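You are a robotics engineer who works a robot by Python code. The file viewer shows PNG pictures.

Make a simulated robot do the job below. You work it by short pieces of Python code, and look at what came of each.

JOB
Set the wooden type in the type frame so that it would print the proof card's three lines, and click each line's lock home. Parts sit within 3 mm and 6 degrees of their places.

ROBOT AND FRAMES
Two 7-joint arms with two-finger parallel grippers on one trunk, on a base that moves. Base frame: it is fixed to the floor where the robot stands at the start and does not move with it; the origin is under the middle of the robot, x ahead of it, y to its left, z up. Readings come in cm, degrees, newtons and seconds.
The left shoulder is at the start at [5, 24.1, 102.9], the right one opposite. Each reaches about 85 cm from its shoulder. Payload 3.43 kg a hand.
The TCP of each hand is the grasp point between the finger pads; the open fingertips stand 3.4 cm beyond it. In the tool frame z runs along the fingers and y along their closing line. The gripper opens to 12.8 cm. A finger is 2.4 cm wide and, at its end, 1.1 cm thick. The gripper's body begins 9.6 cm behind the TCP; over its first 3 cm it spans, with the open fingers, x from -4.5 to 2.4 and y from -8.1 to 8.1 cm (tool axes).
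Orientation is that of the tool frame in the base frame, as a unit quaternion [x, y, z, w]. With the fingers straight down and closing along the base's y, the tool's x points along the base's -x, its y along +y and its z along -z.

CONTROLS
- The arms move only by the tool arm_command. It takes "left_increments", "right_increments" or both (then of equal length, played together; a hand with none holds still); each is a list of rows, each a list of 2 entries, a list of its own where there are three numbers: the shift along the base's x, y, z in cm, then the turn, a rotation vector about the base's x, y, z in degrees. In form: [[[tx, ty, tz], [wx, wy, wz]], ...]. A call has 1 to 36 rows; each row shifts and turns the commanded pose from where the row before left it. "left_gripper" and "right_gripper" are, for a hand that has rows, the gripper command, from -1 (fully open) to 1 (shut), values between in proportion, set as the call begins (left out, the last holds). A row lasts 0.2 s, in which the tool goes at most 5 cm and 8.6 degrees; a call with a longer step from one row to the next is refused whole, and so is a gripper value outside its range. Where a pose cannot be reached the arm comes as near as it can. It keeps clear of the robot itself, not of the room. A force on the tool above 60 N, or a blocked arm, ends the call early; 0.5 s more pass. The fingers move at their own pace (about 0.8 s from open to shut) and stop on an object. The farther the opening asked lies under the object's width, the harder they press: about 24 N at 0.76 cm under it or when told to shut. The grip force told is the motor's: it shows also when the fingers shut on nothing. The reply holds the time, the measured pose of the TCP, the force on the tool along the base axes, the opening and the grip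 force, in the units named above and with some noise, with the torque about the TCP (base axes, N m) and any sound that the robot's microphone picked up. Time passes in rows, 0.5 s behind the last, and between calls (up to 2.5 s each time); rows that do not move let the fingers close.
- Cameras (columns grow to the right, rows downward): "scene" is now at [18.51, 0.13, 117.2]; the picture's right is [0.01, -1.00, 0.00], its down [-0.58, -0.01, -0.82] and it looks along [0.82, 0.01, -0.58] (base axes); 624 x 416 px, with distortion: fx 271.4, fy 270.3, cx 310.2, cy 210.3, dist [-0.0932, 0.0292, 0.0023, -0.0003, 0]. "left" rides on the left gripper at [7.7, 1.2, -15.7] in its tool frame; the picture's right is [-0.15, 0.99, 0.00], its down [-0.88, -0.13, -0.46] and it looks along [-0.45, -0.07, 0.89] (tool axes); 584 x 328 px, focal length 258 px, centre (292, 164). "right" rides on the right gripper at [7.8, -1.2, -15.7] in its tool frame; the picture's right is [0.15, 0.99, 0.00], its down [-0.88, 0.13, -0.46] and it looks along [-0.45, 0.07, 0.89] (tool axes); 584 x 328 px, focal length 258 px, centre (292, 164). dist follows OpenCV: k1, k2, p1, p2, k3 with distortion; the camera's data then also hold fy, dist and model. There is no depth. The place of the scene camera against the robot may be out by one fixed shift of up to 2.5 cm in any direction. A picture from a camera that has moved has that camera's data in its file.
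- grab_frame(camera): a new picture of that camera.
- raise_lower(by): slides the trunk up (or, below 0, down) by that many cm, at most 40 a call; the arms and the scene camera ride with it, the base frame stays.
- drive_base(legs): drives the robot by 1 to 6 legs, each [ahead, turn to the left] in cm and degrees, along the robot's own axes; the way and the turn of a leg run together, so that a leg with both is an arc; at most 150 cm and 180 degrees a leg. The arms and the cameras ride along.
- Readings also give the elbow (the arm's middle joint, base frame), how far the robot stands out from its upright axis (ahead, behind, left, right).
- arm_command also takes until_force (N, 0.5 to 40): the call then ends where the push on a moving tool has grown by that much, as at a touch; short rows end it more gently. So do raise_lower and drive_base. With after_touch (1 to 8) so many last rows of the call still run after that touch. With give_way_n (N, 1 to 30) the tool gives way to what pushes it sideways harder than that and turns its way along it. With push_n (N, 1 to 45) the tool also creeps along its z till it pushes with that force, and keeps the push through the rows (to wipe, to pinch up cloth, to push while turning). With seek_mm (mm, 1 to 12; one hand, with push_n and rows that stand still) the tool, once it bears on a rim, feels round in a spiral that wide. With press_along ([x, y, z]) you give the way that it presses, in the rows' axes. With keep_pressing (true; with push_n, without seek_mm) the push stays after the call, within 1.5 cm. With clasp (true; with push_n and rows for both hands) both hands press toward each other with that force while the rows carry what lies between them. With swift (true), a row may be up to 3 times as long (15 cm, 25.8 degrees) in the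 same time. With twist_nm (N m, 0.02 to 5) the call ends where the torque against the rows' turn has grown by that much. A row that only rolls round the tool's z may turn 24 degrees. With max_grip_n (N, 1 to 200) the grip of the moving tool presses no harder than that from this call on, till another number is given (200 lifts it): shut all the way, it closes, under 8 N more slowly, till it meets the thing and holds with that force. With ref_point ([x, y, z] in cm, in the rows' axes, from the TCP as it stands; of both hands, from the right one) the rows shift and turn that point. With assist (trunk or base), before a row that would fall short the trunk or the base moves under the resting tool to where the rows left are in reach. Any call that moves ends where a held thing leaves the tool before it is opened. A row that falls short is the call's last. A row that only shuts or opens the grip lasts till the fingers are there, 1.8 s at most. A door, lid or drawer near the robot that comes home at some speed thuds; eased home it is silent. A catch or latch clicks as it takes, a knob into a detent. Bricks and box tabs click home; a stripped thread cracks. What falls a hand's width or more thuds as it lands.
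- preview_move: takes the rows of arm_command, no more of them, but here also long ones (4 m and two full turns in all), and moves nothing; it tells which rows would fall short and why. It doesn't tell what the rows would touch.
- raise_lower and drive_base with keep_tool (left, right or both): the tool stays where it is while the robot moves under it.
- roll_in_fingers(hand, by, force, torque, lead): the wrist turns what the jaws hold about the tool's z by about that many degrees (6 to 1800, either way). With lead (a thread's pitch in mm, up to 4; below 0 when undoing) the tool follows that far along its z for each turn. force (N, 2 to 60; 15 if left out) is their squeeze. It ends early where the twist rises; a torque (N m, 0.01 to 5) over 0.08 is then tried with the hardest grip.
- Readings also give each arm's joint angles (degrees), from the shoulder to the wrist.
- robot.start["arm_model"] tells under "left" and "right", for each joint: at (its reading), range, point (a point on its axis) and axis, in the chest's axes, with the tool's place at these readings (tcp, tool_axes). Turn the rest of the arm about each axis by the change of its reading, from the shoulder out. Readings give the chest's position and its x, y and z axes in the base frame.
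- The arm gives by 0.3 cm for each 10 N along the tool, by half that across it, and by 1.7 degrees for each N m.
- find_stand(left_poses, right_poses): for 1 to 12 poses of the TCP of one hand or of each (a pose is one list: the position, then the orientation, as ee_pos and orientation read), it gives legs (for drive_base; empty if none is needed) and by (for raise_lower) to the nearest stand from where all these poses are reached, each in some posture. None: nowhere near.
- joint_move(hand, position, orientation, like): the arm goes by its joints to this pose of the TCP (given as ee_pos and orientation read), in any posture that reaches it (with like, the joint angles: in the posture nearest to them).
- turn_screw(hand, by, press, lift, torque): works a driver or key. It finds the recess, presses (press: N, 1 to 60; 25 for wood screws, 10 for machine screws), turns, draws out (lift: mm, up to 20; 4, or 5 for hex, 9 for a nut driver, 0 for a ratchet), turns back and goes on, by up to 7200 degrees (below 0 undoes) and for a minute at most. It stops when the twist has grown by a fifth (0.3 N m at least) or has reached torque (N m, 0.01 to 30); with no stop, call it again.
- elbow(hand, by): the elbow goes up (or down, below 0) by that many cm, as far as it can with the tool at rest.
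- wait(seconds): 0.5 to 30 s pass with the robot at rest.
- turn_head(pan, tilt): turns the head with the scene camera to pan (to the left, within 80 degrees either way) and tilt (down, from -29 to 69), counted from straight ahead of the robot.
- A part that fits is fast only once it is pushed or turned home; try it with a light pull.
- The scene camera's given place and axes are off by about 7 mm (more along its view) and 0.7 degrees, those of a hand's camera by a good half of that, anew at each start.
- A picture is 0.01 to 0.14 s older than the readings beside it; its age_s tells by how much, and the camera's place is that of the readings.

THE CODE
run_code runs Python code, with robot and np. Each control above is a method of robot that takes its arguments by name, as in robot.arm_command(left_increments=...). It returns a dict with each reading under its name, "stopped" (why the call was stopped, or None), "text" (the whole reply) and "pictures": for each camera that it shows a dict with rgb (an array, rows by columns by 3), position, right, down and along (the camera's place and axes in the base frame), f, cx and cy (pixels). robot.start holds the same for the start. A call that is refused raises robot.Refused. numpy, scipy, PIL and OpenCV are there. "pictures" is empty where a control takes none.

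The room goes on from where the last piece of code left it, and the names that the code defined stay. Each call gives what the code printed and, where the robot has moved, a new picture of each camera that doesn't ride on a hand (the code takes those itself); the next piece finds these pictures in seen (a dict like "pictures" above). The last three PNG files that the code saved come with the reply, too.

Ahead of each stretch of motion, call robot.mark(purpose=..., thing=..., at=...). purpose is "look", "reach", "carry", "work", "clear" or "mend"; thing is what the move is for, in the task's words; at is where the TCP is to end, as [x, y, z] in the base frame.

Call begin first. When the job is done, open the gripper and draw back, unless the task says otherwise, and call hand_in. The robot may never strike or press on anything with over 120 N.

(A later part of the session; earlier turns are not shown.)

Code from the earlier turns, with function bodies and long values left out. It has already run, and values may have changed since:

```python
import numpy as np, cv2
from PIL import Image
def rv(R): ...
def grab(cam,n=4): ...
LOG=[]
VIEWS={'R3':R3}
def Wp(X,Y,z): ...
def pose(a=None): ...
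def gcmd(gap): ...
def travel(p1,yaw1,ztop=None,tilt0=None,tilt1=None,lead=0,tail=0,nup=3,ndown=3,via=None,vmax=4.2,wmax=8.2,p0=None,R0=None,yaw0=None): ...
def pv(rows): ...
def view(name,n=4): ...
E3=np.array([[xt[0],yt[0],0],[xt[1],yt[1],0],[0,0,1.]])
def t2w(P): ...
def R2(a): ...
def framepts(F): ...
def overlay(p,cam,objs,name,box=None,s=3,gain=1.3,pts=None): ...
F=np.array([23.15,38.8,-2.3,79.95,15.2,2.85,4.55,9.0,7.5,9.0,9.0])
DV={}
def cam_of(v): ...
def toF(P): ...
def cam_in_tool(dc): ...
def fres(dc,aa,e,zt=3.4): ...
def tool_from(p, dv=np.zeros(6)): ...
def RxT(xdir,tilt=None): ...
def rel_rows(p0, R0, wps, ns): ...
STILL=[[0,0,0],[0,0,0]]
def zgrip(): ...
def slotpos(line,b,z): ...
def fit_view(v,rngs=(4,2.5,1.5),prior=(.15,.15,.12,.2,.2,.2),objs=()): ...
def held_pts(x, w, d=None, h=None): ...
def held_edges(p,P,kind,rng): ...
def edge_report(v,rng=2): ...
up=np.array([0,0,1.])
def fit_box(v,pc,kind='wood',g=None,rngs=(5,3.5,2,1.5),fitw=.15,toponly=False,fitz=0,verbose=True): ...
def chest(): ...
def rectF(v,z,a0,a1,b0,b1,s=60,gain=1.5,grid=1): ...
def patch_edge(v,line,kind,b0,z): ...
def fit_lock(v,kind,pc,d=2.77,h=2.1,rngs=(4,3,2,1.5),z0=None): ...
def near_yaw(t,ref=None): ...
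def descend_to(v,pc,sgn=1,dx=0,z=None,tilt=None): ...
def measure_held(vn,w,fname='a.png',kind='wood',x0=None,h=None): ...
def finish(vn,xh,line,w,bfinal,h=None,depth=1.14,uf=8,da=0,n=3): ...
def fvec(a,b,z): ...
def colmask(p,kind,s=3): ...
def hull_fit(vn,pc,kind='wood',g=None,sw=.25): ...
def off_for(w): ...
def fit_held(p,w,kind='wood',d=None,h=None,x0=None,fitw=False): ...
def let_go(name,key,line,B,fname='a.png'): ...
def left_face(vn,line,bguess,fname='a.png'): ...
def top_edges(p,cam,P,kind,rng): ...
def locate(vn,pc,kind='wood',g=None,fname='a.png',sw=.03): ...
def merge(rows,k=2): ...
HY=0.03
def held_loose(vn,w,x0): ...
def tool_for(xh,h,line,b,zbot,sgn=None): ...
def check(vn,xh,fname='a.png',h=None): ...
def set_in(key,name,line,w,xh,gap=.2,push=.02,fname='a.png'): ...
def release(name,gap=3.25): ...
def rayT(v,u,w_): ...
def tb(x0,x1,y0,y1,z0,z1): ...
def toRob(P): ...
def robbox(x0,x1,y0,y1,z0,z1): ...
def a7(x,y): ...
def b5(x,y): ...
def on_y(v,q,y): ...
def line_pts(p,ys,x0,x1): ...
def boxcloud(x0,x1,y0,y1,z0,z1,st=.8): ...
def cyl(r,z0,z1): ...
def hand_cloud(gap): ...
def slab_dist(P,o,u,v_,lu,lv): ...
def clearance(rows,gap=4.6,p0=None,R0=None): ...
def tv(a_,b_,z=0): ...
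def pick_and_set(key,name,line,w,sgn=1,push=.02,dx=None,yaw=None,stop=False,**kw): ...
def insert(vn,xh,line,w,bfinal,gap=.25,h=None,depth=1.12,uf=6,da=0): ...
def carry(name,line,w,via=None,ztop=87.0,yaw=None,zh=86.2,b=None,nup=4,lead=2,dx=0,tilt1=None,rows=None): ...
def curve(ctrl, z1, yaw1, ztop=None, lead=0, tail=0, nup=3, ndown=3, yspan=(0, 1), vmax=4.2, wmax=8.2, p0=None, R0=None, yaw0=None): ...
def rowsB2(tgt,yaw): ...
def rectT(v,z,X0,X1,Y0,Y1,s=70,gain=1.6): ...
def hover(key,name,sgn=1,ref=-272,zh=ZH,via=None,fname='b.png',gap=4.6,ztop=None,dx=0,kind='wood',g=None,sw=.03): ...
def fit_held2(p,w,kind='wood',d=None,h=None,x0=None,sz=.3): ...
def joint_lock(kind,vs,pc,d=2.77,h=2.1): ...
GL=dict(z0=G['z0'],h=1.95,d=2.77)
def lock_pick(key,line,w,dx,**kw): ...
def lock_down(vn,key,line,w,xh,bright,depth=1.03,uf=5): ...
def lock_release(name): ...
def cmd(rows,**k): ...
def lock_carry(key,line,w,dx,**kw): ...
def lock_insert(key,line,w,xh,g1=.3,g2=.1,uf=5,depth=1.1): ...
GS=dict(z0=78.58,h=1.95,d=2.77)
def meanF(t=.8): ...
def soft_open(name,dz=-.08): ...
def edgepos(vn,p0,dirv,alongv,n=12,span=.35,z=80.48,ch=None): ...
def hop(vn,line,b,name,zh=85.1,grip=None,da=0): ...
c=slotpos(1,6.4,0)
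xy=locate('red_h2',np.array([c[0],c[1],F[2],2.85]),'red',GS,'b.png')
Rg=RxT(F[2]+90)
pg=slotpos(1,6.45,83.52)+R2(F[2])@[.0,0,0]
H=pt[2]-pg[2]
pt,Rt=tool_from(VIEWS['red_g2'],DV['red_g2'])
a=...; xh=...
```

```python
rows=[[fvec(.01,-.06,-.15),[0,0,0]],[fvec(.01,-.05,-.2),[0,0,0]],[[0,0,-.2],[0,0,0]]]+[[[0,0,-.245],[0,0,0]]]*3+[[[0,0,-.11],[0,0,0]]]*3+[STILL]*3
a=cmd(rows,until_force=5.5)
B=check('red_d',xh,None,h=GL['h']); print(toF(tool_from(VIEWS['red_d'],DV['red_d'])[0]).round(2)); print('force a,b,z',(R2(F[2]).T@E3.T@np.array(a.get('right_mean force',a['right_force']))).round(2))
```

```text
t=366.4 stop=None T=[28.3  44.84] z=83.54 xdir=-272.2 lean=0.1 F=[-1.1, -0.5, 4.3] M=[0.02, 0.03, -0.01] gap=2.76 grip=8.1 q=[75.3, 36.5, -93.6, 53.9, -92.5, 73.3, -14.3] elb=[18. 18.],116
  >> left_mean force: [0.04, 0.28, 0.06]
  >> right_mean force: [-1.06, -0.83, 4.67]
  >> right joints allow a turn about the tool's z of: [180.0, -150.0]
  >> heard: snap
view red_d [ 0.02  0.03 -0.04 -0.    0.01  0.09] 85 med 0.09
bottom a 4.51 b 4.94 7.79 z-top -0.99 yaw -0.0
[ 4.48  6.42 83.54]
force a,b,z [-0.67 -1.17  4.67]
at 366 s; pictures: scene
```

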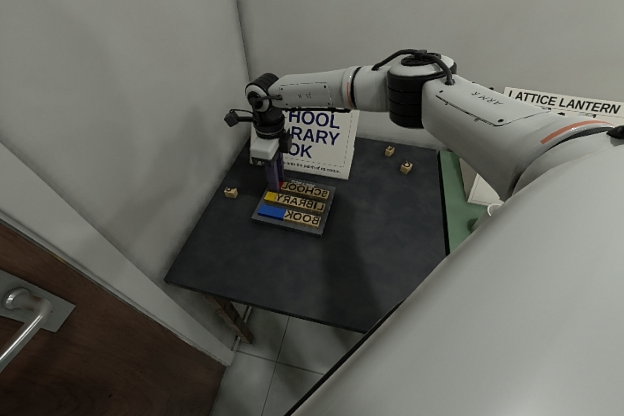

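```python
def fabz(a): return R2(F[2]).T@E3.T@np.array(a.get('right_mean force',a['right_force']))
p,_=pose(); robot.mark(purpose='work',thing='red lock: try it with a light pull',at=p.round(1).tolist())
a=cmd([[fvec(0,0,.12),[0,0,0]]]*2+[STILL]*4); f=fabz(a); print(f.round(2))
if not a.get('heard') and f[2]>-1.1:
    a=cmd([[[0,0,float(min(.1,(f[2]+1.6)/27))],[0,0,0]]]+[STILL]*4); f=fabz(a); print(f.round(2))
```

```text
t=367.7 stop=None T=[28.3  44.84] z=83.54 xdir=-272.2 lean=0.1 F=[-0.1, 0.3, 0.4] M=[0.04, 0.03, -0.01] gap=2.76 grip=8.3 q=[75.3, 36.6, -93.6, 54.2, -92.5, 73.3, -14.1] elb=[18. 18.],116
  >> left_mean force: [-0.01, -0.13, 0.11]
  >> right_mean force: [-0.03, 0.04, 0.42]
  >> right joints allow a turn about the tool's z of: [180.0, -150.0]
[-0.04  0.03  0.42]
t=368.8 stop=None T=[28.31 44.84] z=83.54 xdir=-272.2 lean=0.3 F=[-2.9, 0.1, -2.5] M=[0.0, 0.0, 0.0] gap=2.76 grip=8.7 q=[75.3, 36.6, -93.6, 54.0, -92.5, 73.4, -14.2] elb=[18. 18.],116
  >> left_mean force: [0.0, -0.04, -0.18]
  >> right_mean force: [-2.22, 0.32, -2.09]
  >> right joints allow a turn about the tool's z of: [180.0, -150.0]
[-2.18 -0.54 -2.09]
at 369 s; pictures: scene
```

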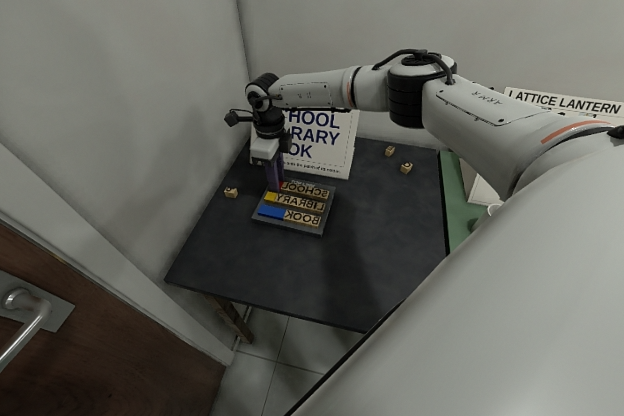

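```python
p,_=pose(); robot.mark(purpose='clear',thing='red lock',at=(p+[0,0,2]).round(1).tolist())
a=cmd([[[0,0,-.07],[0,0,0]],STILL,STILL],right_gripper=gcmd(3.3))
view('red_o',8); fit_view('red_o'); print(toF(tool_from(VIEWS['red_o'],DV['red_o'])[0]).round(2))
```

```text
t=370.4 stop=None T=[28.55 44.79] z=83.52 xdir=-272.2 lean=0.2 F=[0.1, 0.3, 0.5] M=[-0.02, 0.01, 0.0] gap=3.28 grip=0.0 q=[75.3, 36.6, -93.6, 54.1, -92.5, 73.3, -14.1] elb=[18. 18.],116
  >> left_mean force: [0.06, 0.08, 0.16]
  >> right_mean force: [-0.05, 0.42, -0.32]
  >> right joints allow a turn about the tool's z of: [180.0, -150.0]
view red_o [ 0.02  0.02 -0.03 -0.01  0.    0.09] 87 med 0.07
[ 4.53  6.43 83.56]
at 370 s; pictures: scene
```

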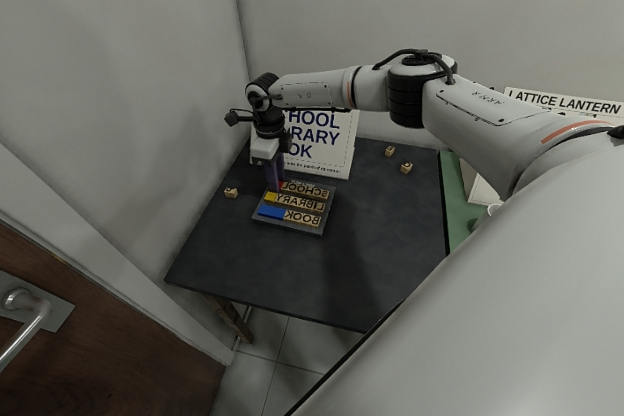

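```python
a=hop('red_o',3,3.75,'blue lock: try whether it is still fast',da=-.03)
view('blue_h2',6); fit_view('blue_h2'); pt,Rt=tool_from(VIEWS['blue_h2'],DV['blue_h2']); print(toF(pt).round(2))
if not a.get('heard'):
    Rg=RxT(F[2]+90); pg=slotpos(3,3.75,83.55)+R2(F[2])@[-.05,0,0]; print((pg-pt).round(2)); H=pt[2]-pg[2]
    a=cmd(rel_rows(pt,Rt,[(pg+[0,0,H*.75],Rg),(pg+[0,0,H*.3],Rg),(pg,Rg)],[2,2,2]),until_force=3)
    view('blue_g3',6); fit_view('blue_g3'); pt,Rt=tool_from(VIEWS['blue_g3'],DV['blue_g3']); print(toF(pt).round(2), toF(pg).round(2), np.degrees(rv(Rg@Rt.T)).round(2))
    overlay(VIEWS['blue_g3'],cam_of('blue_g3'),[],'a.png',(230,60,400,200),6,1.5)
```

```text
clearance card, lantern card, back wall, left wall [ 5.7 47.8 24.4  7.6] at rows [0 0 0 0]
t=372.0 stop=None T=[19.28 42.53] z=85.16 xdir=-272.3 lean=0.1 F=[-0.6, -0.1, -0.1] M=[0.01, 0.01, -0.01] gap=3.28 grip=0.1 q=[76.6, 45.2, -95.4, 83.7, -98.2, 74.5, 7.7] elb=[20. 14.],117
  >> right joints allow a turn about the tool's z of: [160.0, -180.0]
view blue_h2 [-0.09  0.08 -0.11 -0.03  0.   -0.  ] 63 med 0.13
[-4.48  3.7  85.16]
[-0.07  0.06 -1.61]
t=373.7 stop=None T=[19.08 42.65] z=83.51 xdir=-271.9 lean=0.3 F=[0.4, -0.3, 0.1] M=[0.03, 0.0, 0.03] gap=3.28 grip=0.1 q=[74.9, 44.6, -95.6, 82.5, -99.0, 72.3, 7.0] elb=[20. 14.],116
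  >> right joints allow a turn about the tool's z of: [160.0, -180.0]
view blue_g3 [ 0.    0.01 -0.02  0.01  0.04 -0.07] 58 med 0.13
[-4.63  3.78 83.46] [-4.56  3.75 83.55] [-0.21  0.05 -0.55]
at 374 s; pictures: scene, a.png
```

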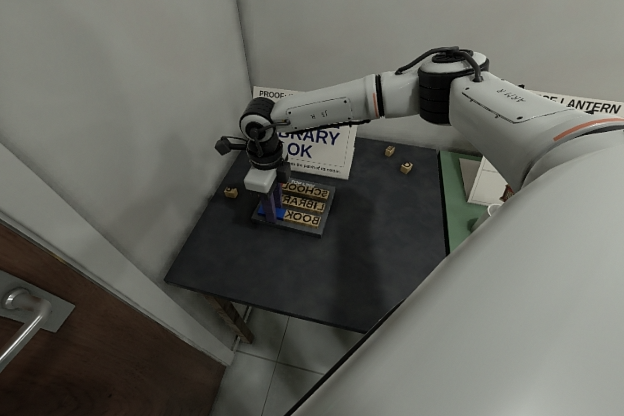

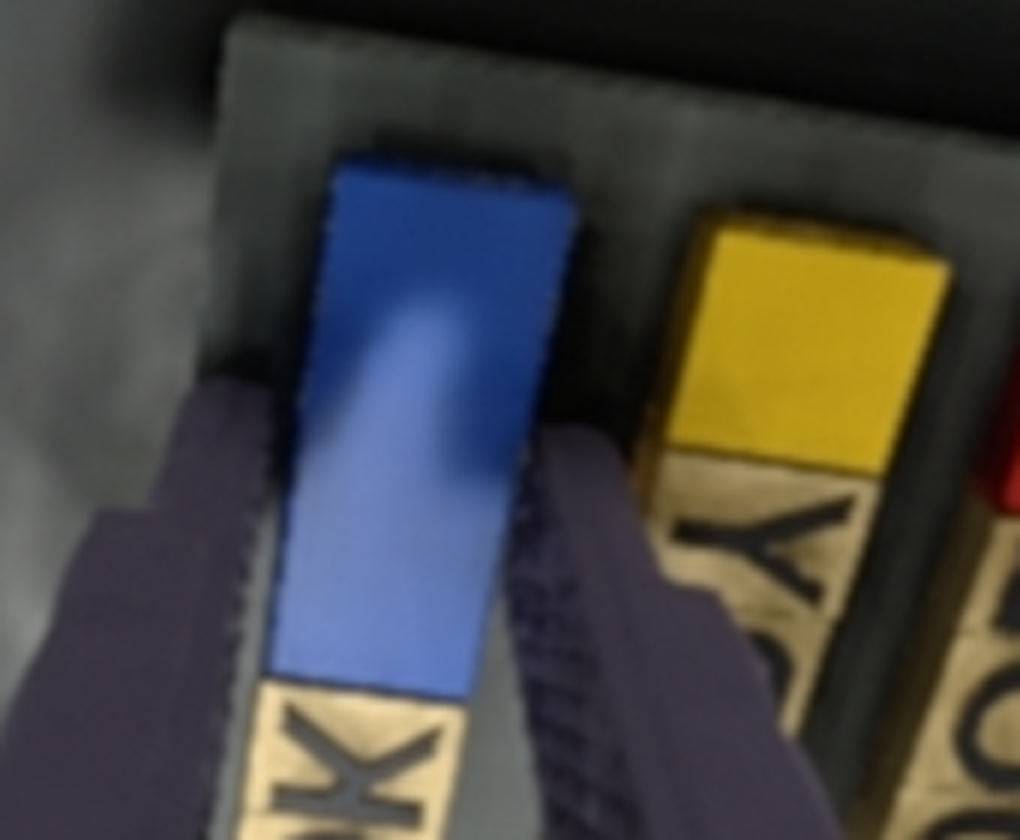

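```python
a=cmd([[fvec(.08,0,.05),[0,0,-.45]],STILL])
a=cmd([STILL]*4,right_gripper=gcmd(2.0),max_grip_n=4); f=fabz(a); print(f.round(2))
view('blue_g4',6); fit_view('blue_g4'); print(toF(tool_from(VIEWS['blue_g4'],DV['blue_g4'])[0]).round(2))
if not a.get('heard') and np.abs(f).max()<1.5 and a['right_finger_gap']<2.9:
    a=cmd([[[0,0,.06],[0,0,0]]]+[STILL]*4); f=fabz(a); print(f.round(2))
    view('blue_t2',6); fit_view('blue_t2'); print(toF(tool_from(VIEWS['blue_t2'],DV['blue_t2'])[0]).round(2))
```

```text
t=374.1 stop=None T=[19.33 42.67] z=83.54 xdir=-272.4 lean=0.3 F=[-0.9, -0.4, 1.0] M=[0.0, 0.03, 0.01] gap=3.28 grip=0.0 q=[74.9, 44.6, -95.5, 82.4, -98.9, 72.5, 7.3] elb=[20. 14.],116
  >> right joints allow a turn about the tool's z of: [160.0, -180.0]
t=376.3 stop=None T=[19.37 42.67] z=83.55 xdir=-272.4 lean=0.3 F=[0.0, -0.3, -0.3] M=[0.01, 0.03, 0.01] gap=2.76 grip=4.7 q=[75.0, 44.6, -95.5, 82.4, -98.9, 72.5, 7.3] elb=[20. 14.],116
  >> left_mean force: [0.18, -0.14, -0.04]
  >> right_mean force: [0.02, 0.16, 0.06]
  >> right joints allow a turn about the tool's z of: [160.0, -180.0]
[-0.04  0.16  0.06]
view blue_g4 [-0.06  0.01 -0.05  0.01 -0.02  0.02] 67 med 0.12
[-4.55  3.78 83.67]
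t=377.4 stop=None T=[19.37 42.67] z=83.55 xdir=-272.4 lean=0.3 F=[-0.3, 0.4, 0.7] M=[0.01, -0.04, 0.0] gap=2.76 grip=5.0 q=[75.0, 44.6, -95.5, 82.4, -98.9, 72.5, 7.3] elb=[20. 14.],116
  >> left_mean force: [0.01, -0.1, 0.02]
  >> right_mean force: [0.01, 0.0, -0.34]
  >> right joints allow a turn about the tool's z of: [160.0, -180.0]
[ 0.01  0.   -0.34]
view blue_t2 [-0.06  0.01 -0.04  0.01 -0.02  0.01] 68 med 0.15
[-4.55  3.78 83.66]
at 377 s; pictures: scene
```

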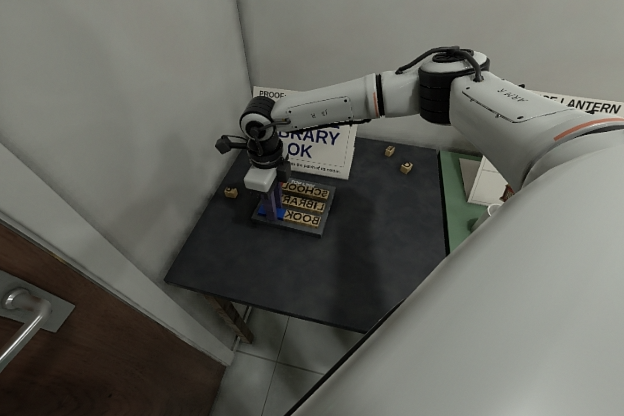

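```python
a=cmd([[[0,0,.05],[0,0,0]]]+[STILL]*4); f=fabz(a); print(f.round(2))
view('blue_t3',6); fit_view('blue_t3'); print(toF(tool_from(VIEWS['blue_t3'],DV['blue_t3'])[0]).round(2))
for k in('blue_g3','blue_g4','blue_t2','blue_t3'): print(k,[round(edgepos(k,p0,d_,al,ch=ch),3) for p0,d_,al,ch in (((-4.5,7.8),(0,1),(1,0),(-1,0,1)),((-4.5,1.05),(0,1),(1,0),(-1,0,1)))])
```

```text
t=378.5 stop=None T=[19.38 42.67] z=83.55 xdir=-272.4 lean=0.3 F=[0.0, 0.2, -2.5] M=[-0.02, -0.01, -0.02] gap=2.76 grip=4.8 q=[75.0, 44.7, -95.5, 82.4, -98.9, 72.5, 7.3] elb=[20. 14.],116
  >> left_mean force: [0.05, -0.09, -0.08]
  >> right_mean force: [0.06, 0.72, -2.29]
  >> right joints allow a turn about the tool's z of: [160.0, -180.0]
[-0.22  0.69 -2.29]
view blue_t3 [-0.06  0.02 -0.04  0.01 -0.02  0.01] 68 med 0.14
[-4.55  3.78 83.67]
blue_g3 [np.float64(0.078), np.float64(-0.065)]
blue_g4 [np.float64(0.062), np.float64(-0.102)]
blue_t2 [np.float64(0.061), np.float64(-0.103)]
blue_t3 [np.float64(0.058), np.float64(-0.104)]
at 379 s; pictures: scene
```

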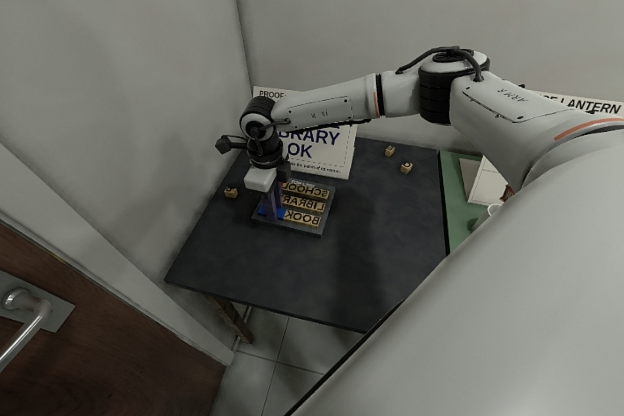

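```python
p,_=pose(); robot.mark(purpose='clear',thing='blue lock',at=(p+[0,0,2]).round(1).tolist())
a=cmd([[[0,0,-.08],[0,0,0]],STILL,STILL],right_gripper=gcmd(3.3),max_grip_n=10)
view('blue_o2',6); fit_view('blue_o2'); print(toF(tool_from(VIEWS['blue_o2'],DV['blue_o2'])[0]).round(2))
```

```text
t=379.7 stop=None T=[19.21 42.6 ] z=83.64 xdir=-272.4 lean=0.3 F=[-0.3, 0.1, 0.1] M=[-0.02, 0.03, 0.0] gap=3.25 grip=0.0 q=[74.9, 44.7, -95.5, 82.6, -98.9, 72.5, 7.5] elb=[20. 14.],116
  >> left_mean force: [0.18, -0.12, -0.25]
  >> right_mean force: [-0.2, -0.06, -0.34]
  >> right joints allow a turn about the tool's z of: [160.0, -180.0]
view blue_o2 [ 0.05  0.01 -0.01 -0.01  0.05 -0.02] 60 med 0.11
[-4.61  3.75 83.6 ]
at 380 s; pictures: scene
```

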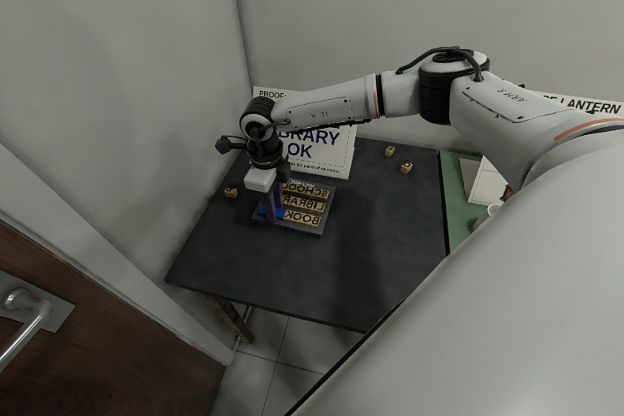

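```python
pt,Rt=tool_from(VIEWS['blue_o2'],DV['blue_o2']); Rg=RxT(F[2]+90); pg=slotpos(2,6.62,85.0)+Rg[:,1]*(-HY)
robot.mark(purpose='work',thing='yellow lock: press home from above',at=t2w(pg-up*.8).round(1).tolist())
a=cmd([[fvec(.05,0,.5),[0,0,0]],[[0,0,.9],[0,0,0]],[fvec(.2,.15,.6),[0,0,0]]])
if not a.get('heard'):
    p1=pt+R2(F[2])@[.25,.15,2.0]; z=lambda p,zz:np.r_[p[:2],zz]
    a=cmd(rel_rows(p1,Rt,[(z(p1*.78+pg*.22,85.8),Rg),(z(p1*.45+pg*.55,85.8),Rg),(z(p1*.15+pg*.85,85.6),Rg),(z(pg,85.3),Rg),(pg,Rg)],[1]*5),right_gripper=1)
    view('yellow_top',6); fit_view('yellow_top'); pt,Rt=tool_from(VIEWS['yellow_top'],DV['yellow_top']); print(toF(pt).round(2))
    overlay(VIEWS['yellow_top'],cam_of('yellow_top'),[framepts(F)],'a.png',(200,60,400,200),6,1.5)
```

```text
t=380.7 stop=None T=[19.53 42.64] z=85.60 xdir=-272.4 lean=0.3 F=[0.0, 0.6, -0.1] M=[-0.02, -0.01, 0.01] gap=3.25 grip=0.0 q=[77.6, 45.4, -96.2, 83.5, -97.2, 74.0, 7.3] elb=[20. 14.],118
  >> right joints allow a turn about the tool's z of: [160.0, -180.0]
t=382.2 stop=None T=[24.06 45.1 ] z=85.06 xdir=-272.4 lean=0.2 F=[-0.9, 0.7, 0.7] M=[0.02, 0.02, -0.02] gap=0.95 grip=0.0 q=[77.0, 39.5, -94.6, 67.2, -94.2, 74.3, -3.7] elb=[19. 16.],117
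  >> right joints allow a turn about the tool's z of: [170.0, -160.0]
view yellow_top [-0.01  0.01  0.01 -0.02  0.06  0.13] 95 med 0.09
[5.000e-02 6.520e+00 8.505e+01]
at 382 s; pictures: scene, a.png
```

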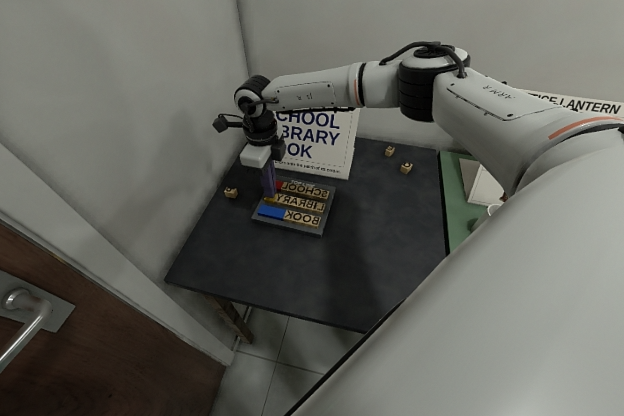

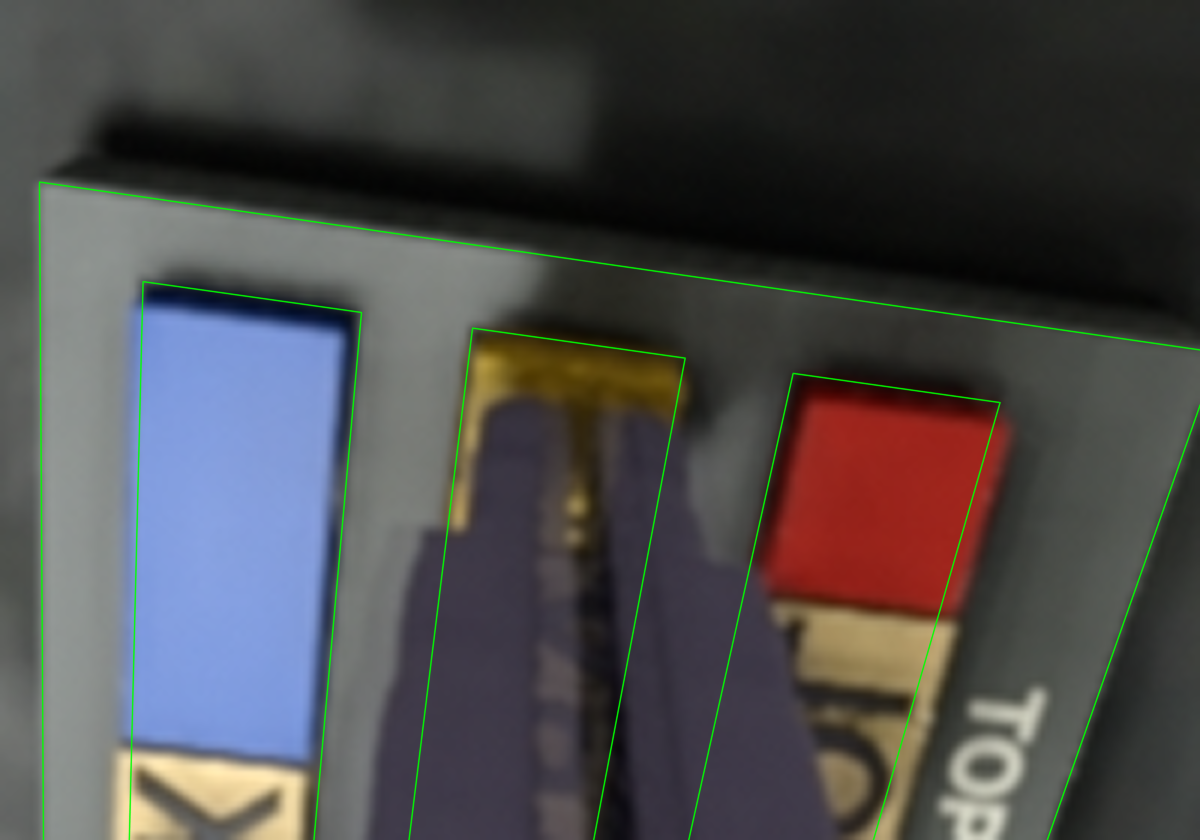

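```python
rows=[[fvec(-.02,.04,-.15),[0,0,0]],[fvec(-.02,.04,-.2),[0,0,0]],[[0,0,-.17],[0,0,0]],[[0,0,-.12],[0,0,0]]]+[[[0,0,-.07],[0,0,0]]]*9
a=cmd(rows,until_force=3); print(fabz(a).round(2))
view('yellow_top2',6); fit_view('yellow_top2'); print(toF(tool_from(VIEWS['yellow_top2'],DV['yellow_top2'])[0]).round(2))
```

```text
t=384.7 stop=stopped in row 9 (right hand): the force on the tool changed by as much as was asked; the commanded pose now lies on the row's line, as far along as the tool got T=[23.97 45.37] z=84.37 xdir=-272.4 lean=0.3 F=[0.1, -0.3, 0.7] M=[0.03, 0.02, 0.03] gap=0.01 grip=18.7 q=[76.2, 38.7, -94.7, 66.0, -94.3, 73.6, -3.9] elb=[19. 17.],116
  >> right joints allow a turn about the tool's z of: [170.0, -160.0]
  >> heard: snap
  >> stopped in row 9 (right hand): the force on the tool changed by as much as was asked; the commanded pose now lies on the row's line, as far along as the tool got
[ 0.21 -0.24  0.7 ]
view yellow_top2 [-0.05 -0.03  0.03  0.01 -0.02  0.12] 92 med 0.09
[-5.00e-02  6.72e+00  8.43e+01]
at 385 s; pictures: scene
```

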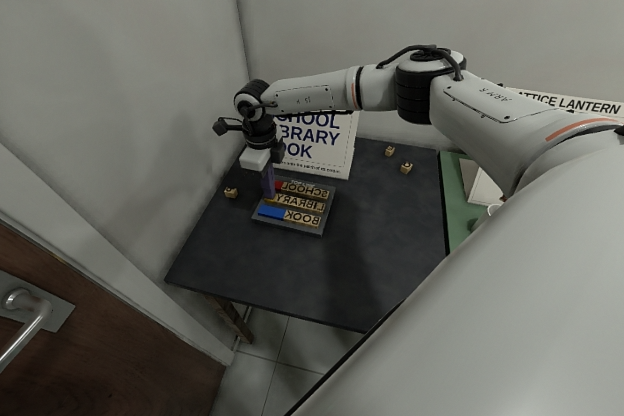

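```python
tgt=Wp(16.5,39,96.5)
robot.mark(purpose='clear',thing='type frame',at=np.round(tgt,1).tolist())
a=cmd([[[0,0,.5],[0,0,0]],[[0,0,1.2],[0,0,0]],[[0,0,1.5],[0,0,0]]])
rows=travel(tgt,F[2]-270,vmax=3.0)
if not a.get('heard') and pv(rows) and clearance(rows,12.8)>1:
    a=cmd(rows,right_gripper=-1,max_grip_n=200)
    v=view('end',8); fit_view('end')
    Image.fromarray(np.asarray(v['rgb']).astype(np.uint8)).resize((1168,656),Image.BICUBIC).save('c.png')
    im=rectF('end',80.5,-8,9.5,-9.5,9.5,50,1.3); Image.fromarray(im).save('a.png'); Image.fromarray(rectF('end',80.5,-8,9.5,-9.5,9.5,50,1.3,grid=0)[:,::-1]).save('b.png')
```

```text
t=385.7 stop=None T=[24.   45.27] z=87.51 xdir=-272.4 lean=0.3 F=[0.0, -0.5, 0.7] M=[0.04, -0.01, 0.01] gap=0.01 grip=19.5 q=[79.2, 40.3, -93.8, 68.9, -93.7, 77.0, -3.0] elb=[19. 17.],118
  >> right joints allow a turn about the tool's z of: [170.0, -160.0]
preview 7 every row is in reach
clearance card, lantern card, back wall, left wall [ 7.6 46.8 26.9  7.4] at rows [0 6 0 0]
t=387.5 stop=None T=[16.32 38.89] z=96.58 xdir=-272.3 lean=0.3 F=[0.3, 0.0, -0.6] M=[-0.02, -0.01, 0.0] gap=12.8 grip=0.2 q=[87.2, 54.5, -91.0, 102.2, -92.6, 87.2, 15.5] elb=[21.  9.],122
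  >> right joints allow a turn about the tool's z of: [150.0, -180.0]
view end [ 0.06  0.02 -0.02  0.04  0.14  0.02] 121 med 0.13
at 387 s; pictures: scene, c.png, a.png, b.png
```

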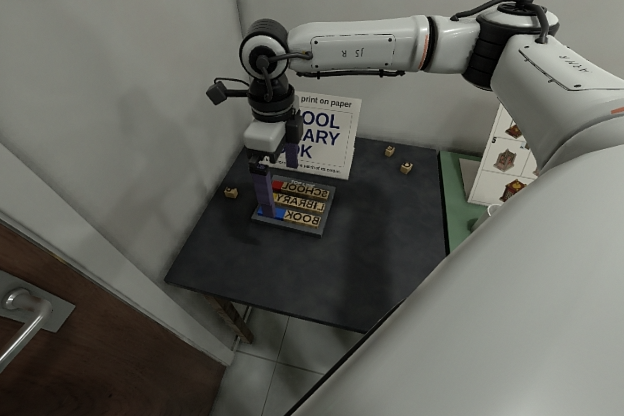

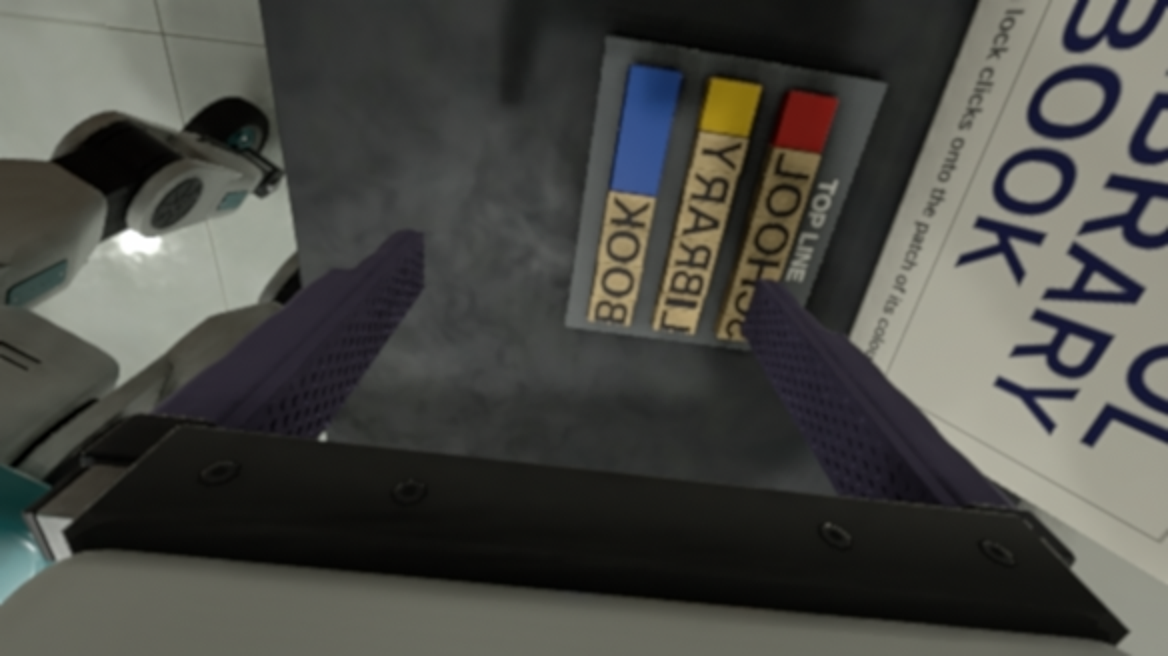

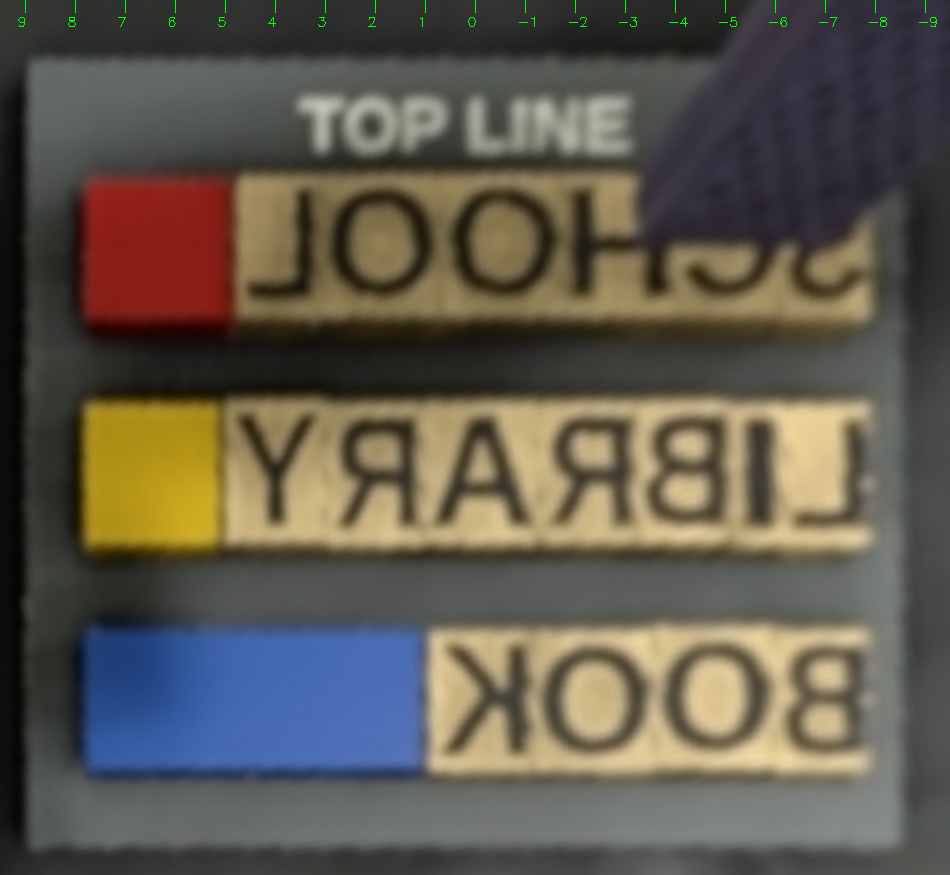

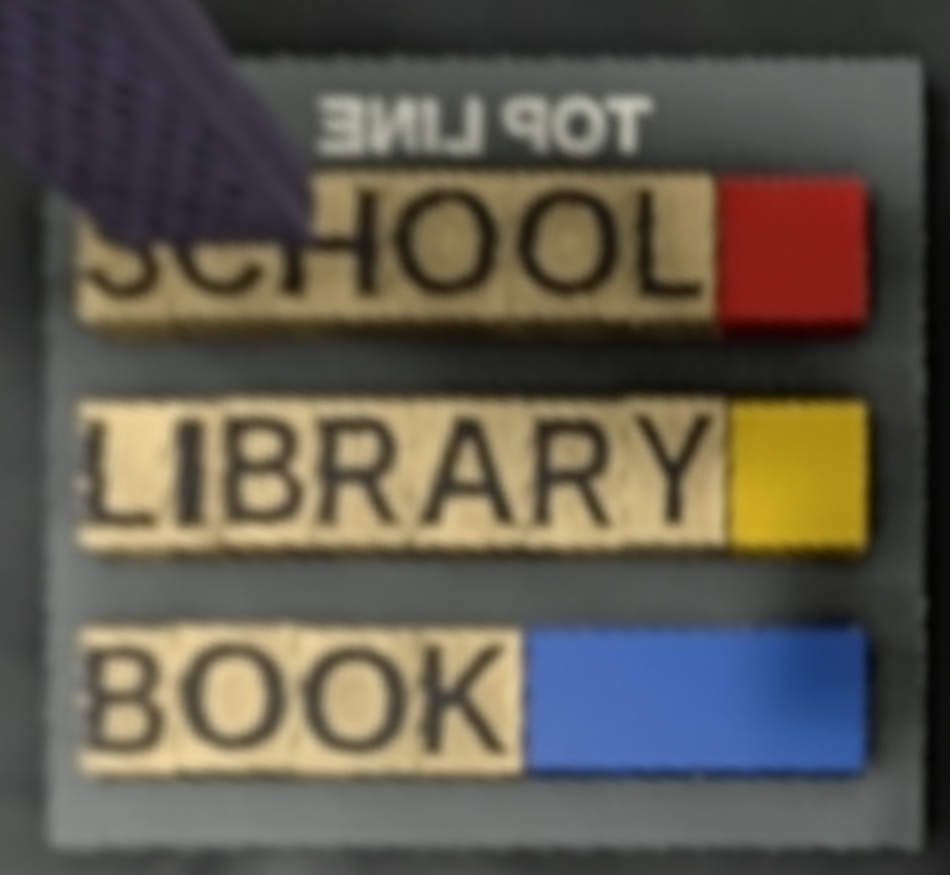

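```python
Image.fromarray(np.vstack([rectF(k,80.7,2.7,6.4,-9,3,90,1.4,grid=0)[:,::-1] for k in('H_r','O2_r','K_r')])).save('a.png')
s=grab('scene',6); im=np.asarray(s['rgb']).astype(float); Image.fromarray(np.clip(cv2.resize(im[80:300,200:460],None,fx=5,fy=5,interpolation=cv2.INTER_CUBIC)*1.5,0,255).astype(np.uint8)).save('b.png')
print([(a_['time_s'],a_.get('heard')) for a_ in LOG if a_.get('heard')])
```

```text
[(268.7, 'snap'), (269.5, 'pop'), (277.4, 'snap'), (279.2, 'pop'), (283.0, 'snap'), (298.2, 'snap'), (314.3, 'snap'), (318.0, 'pop'), (323.1, 'pop'), (326.1, 'snap'), (356.7, 'pop'), (366.4, 'snap'), (384.7, 'snap')]
at 387 s; pictures: a.png, b.png
```

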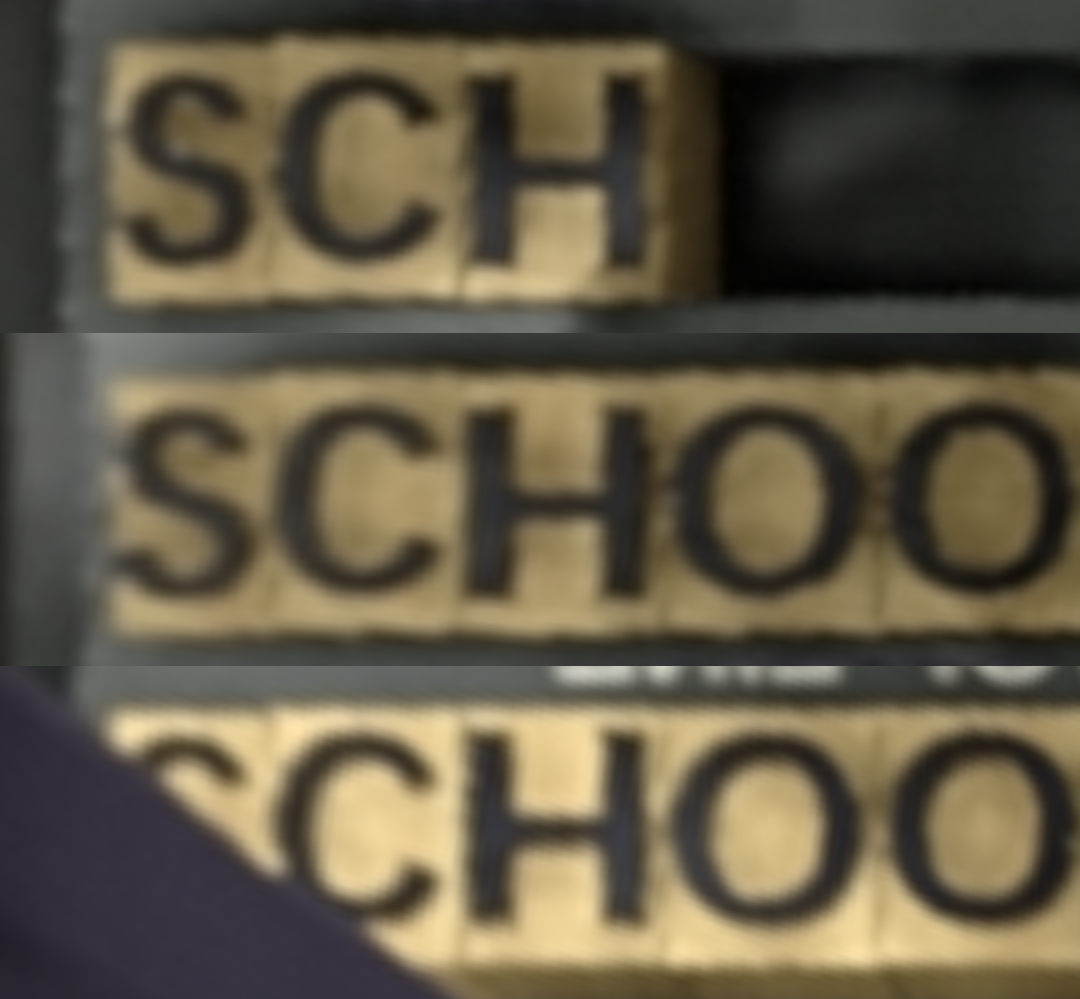

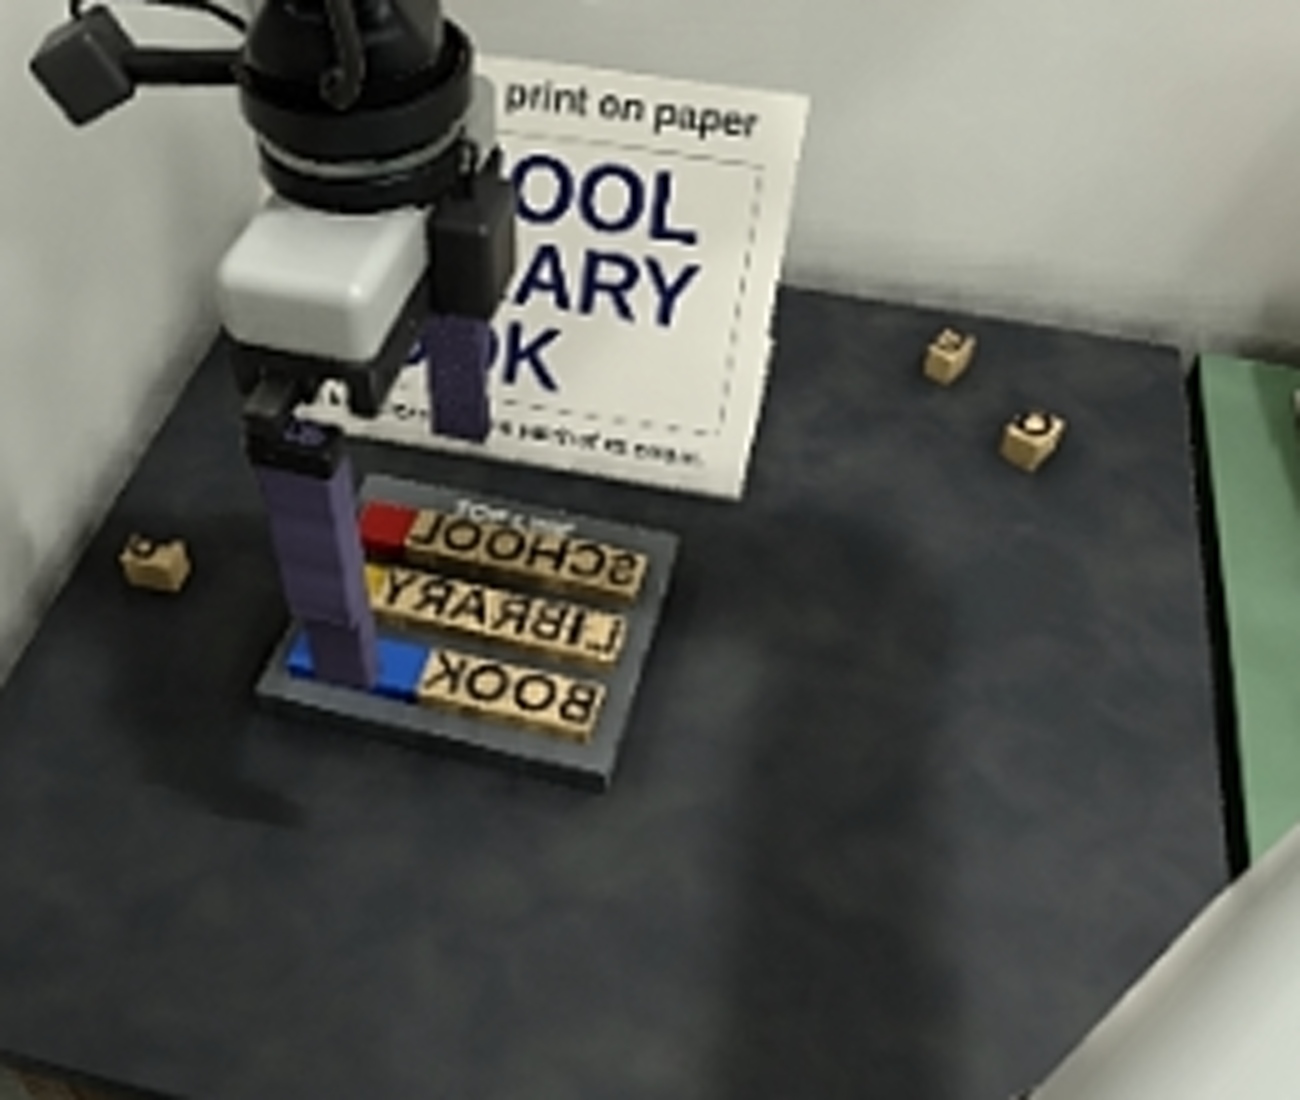

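Request:
hand_in()

```text
Handed in.
```

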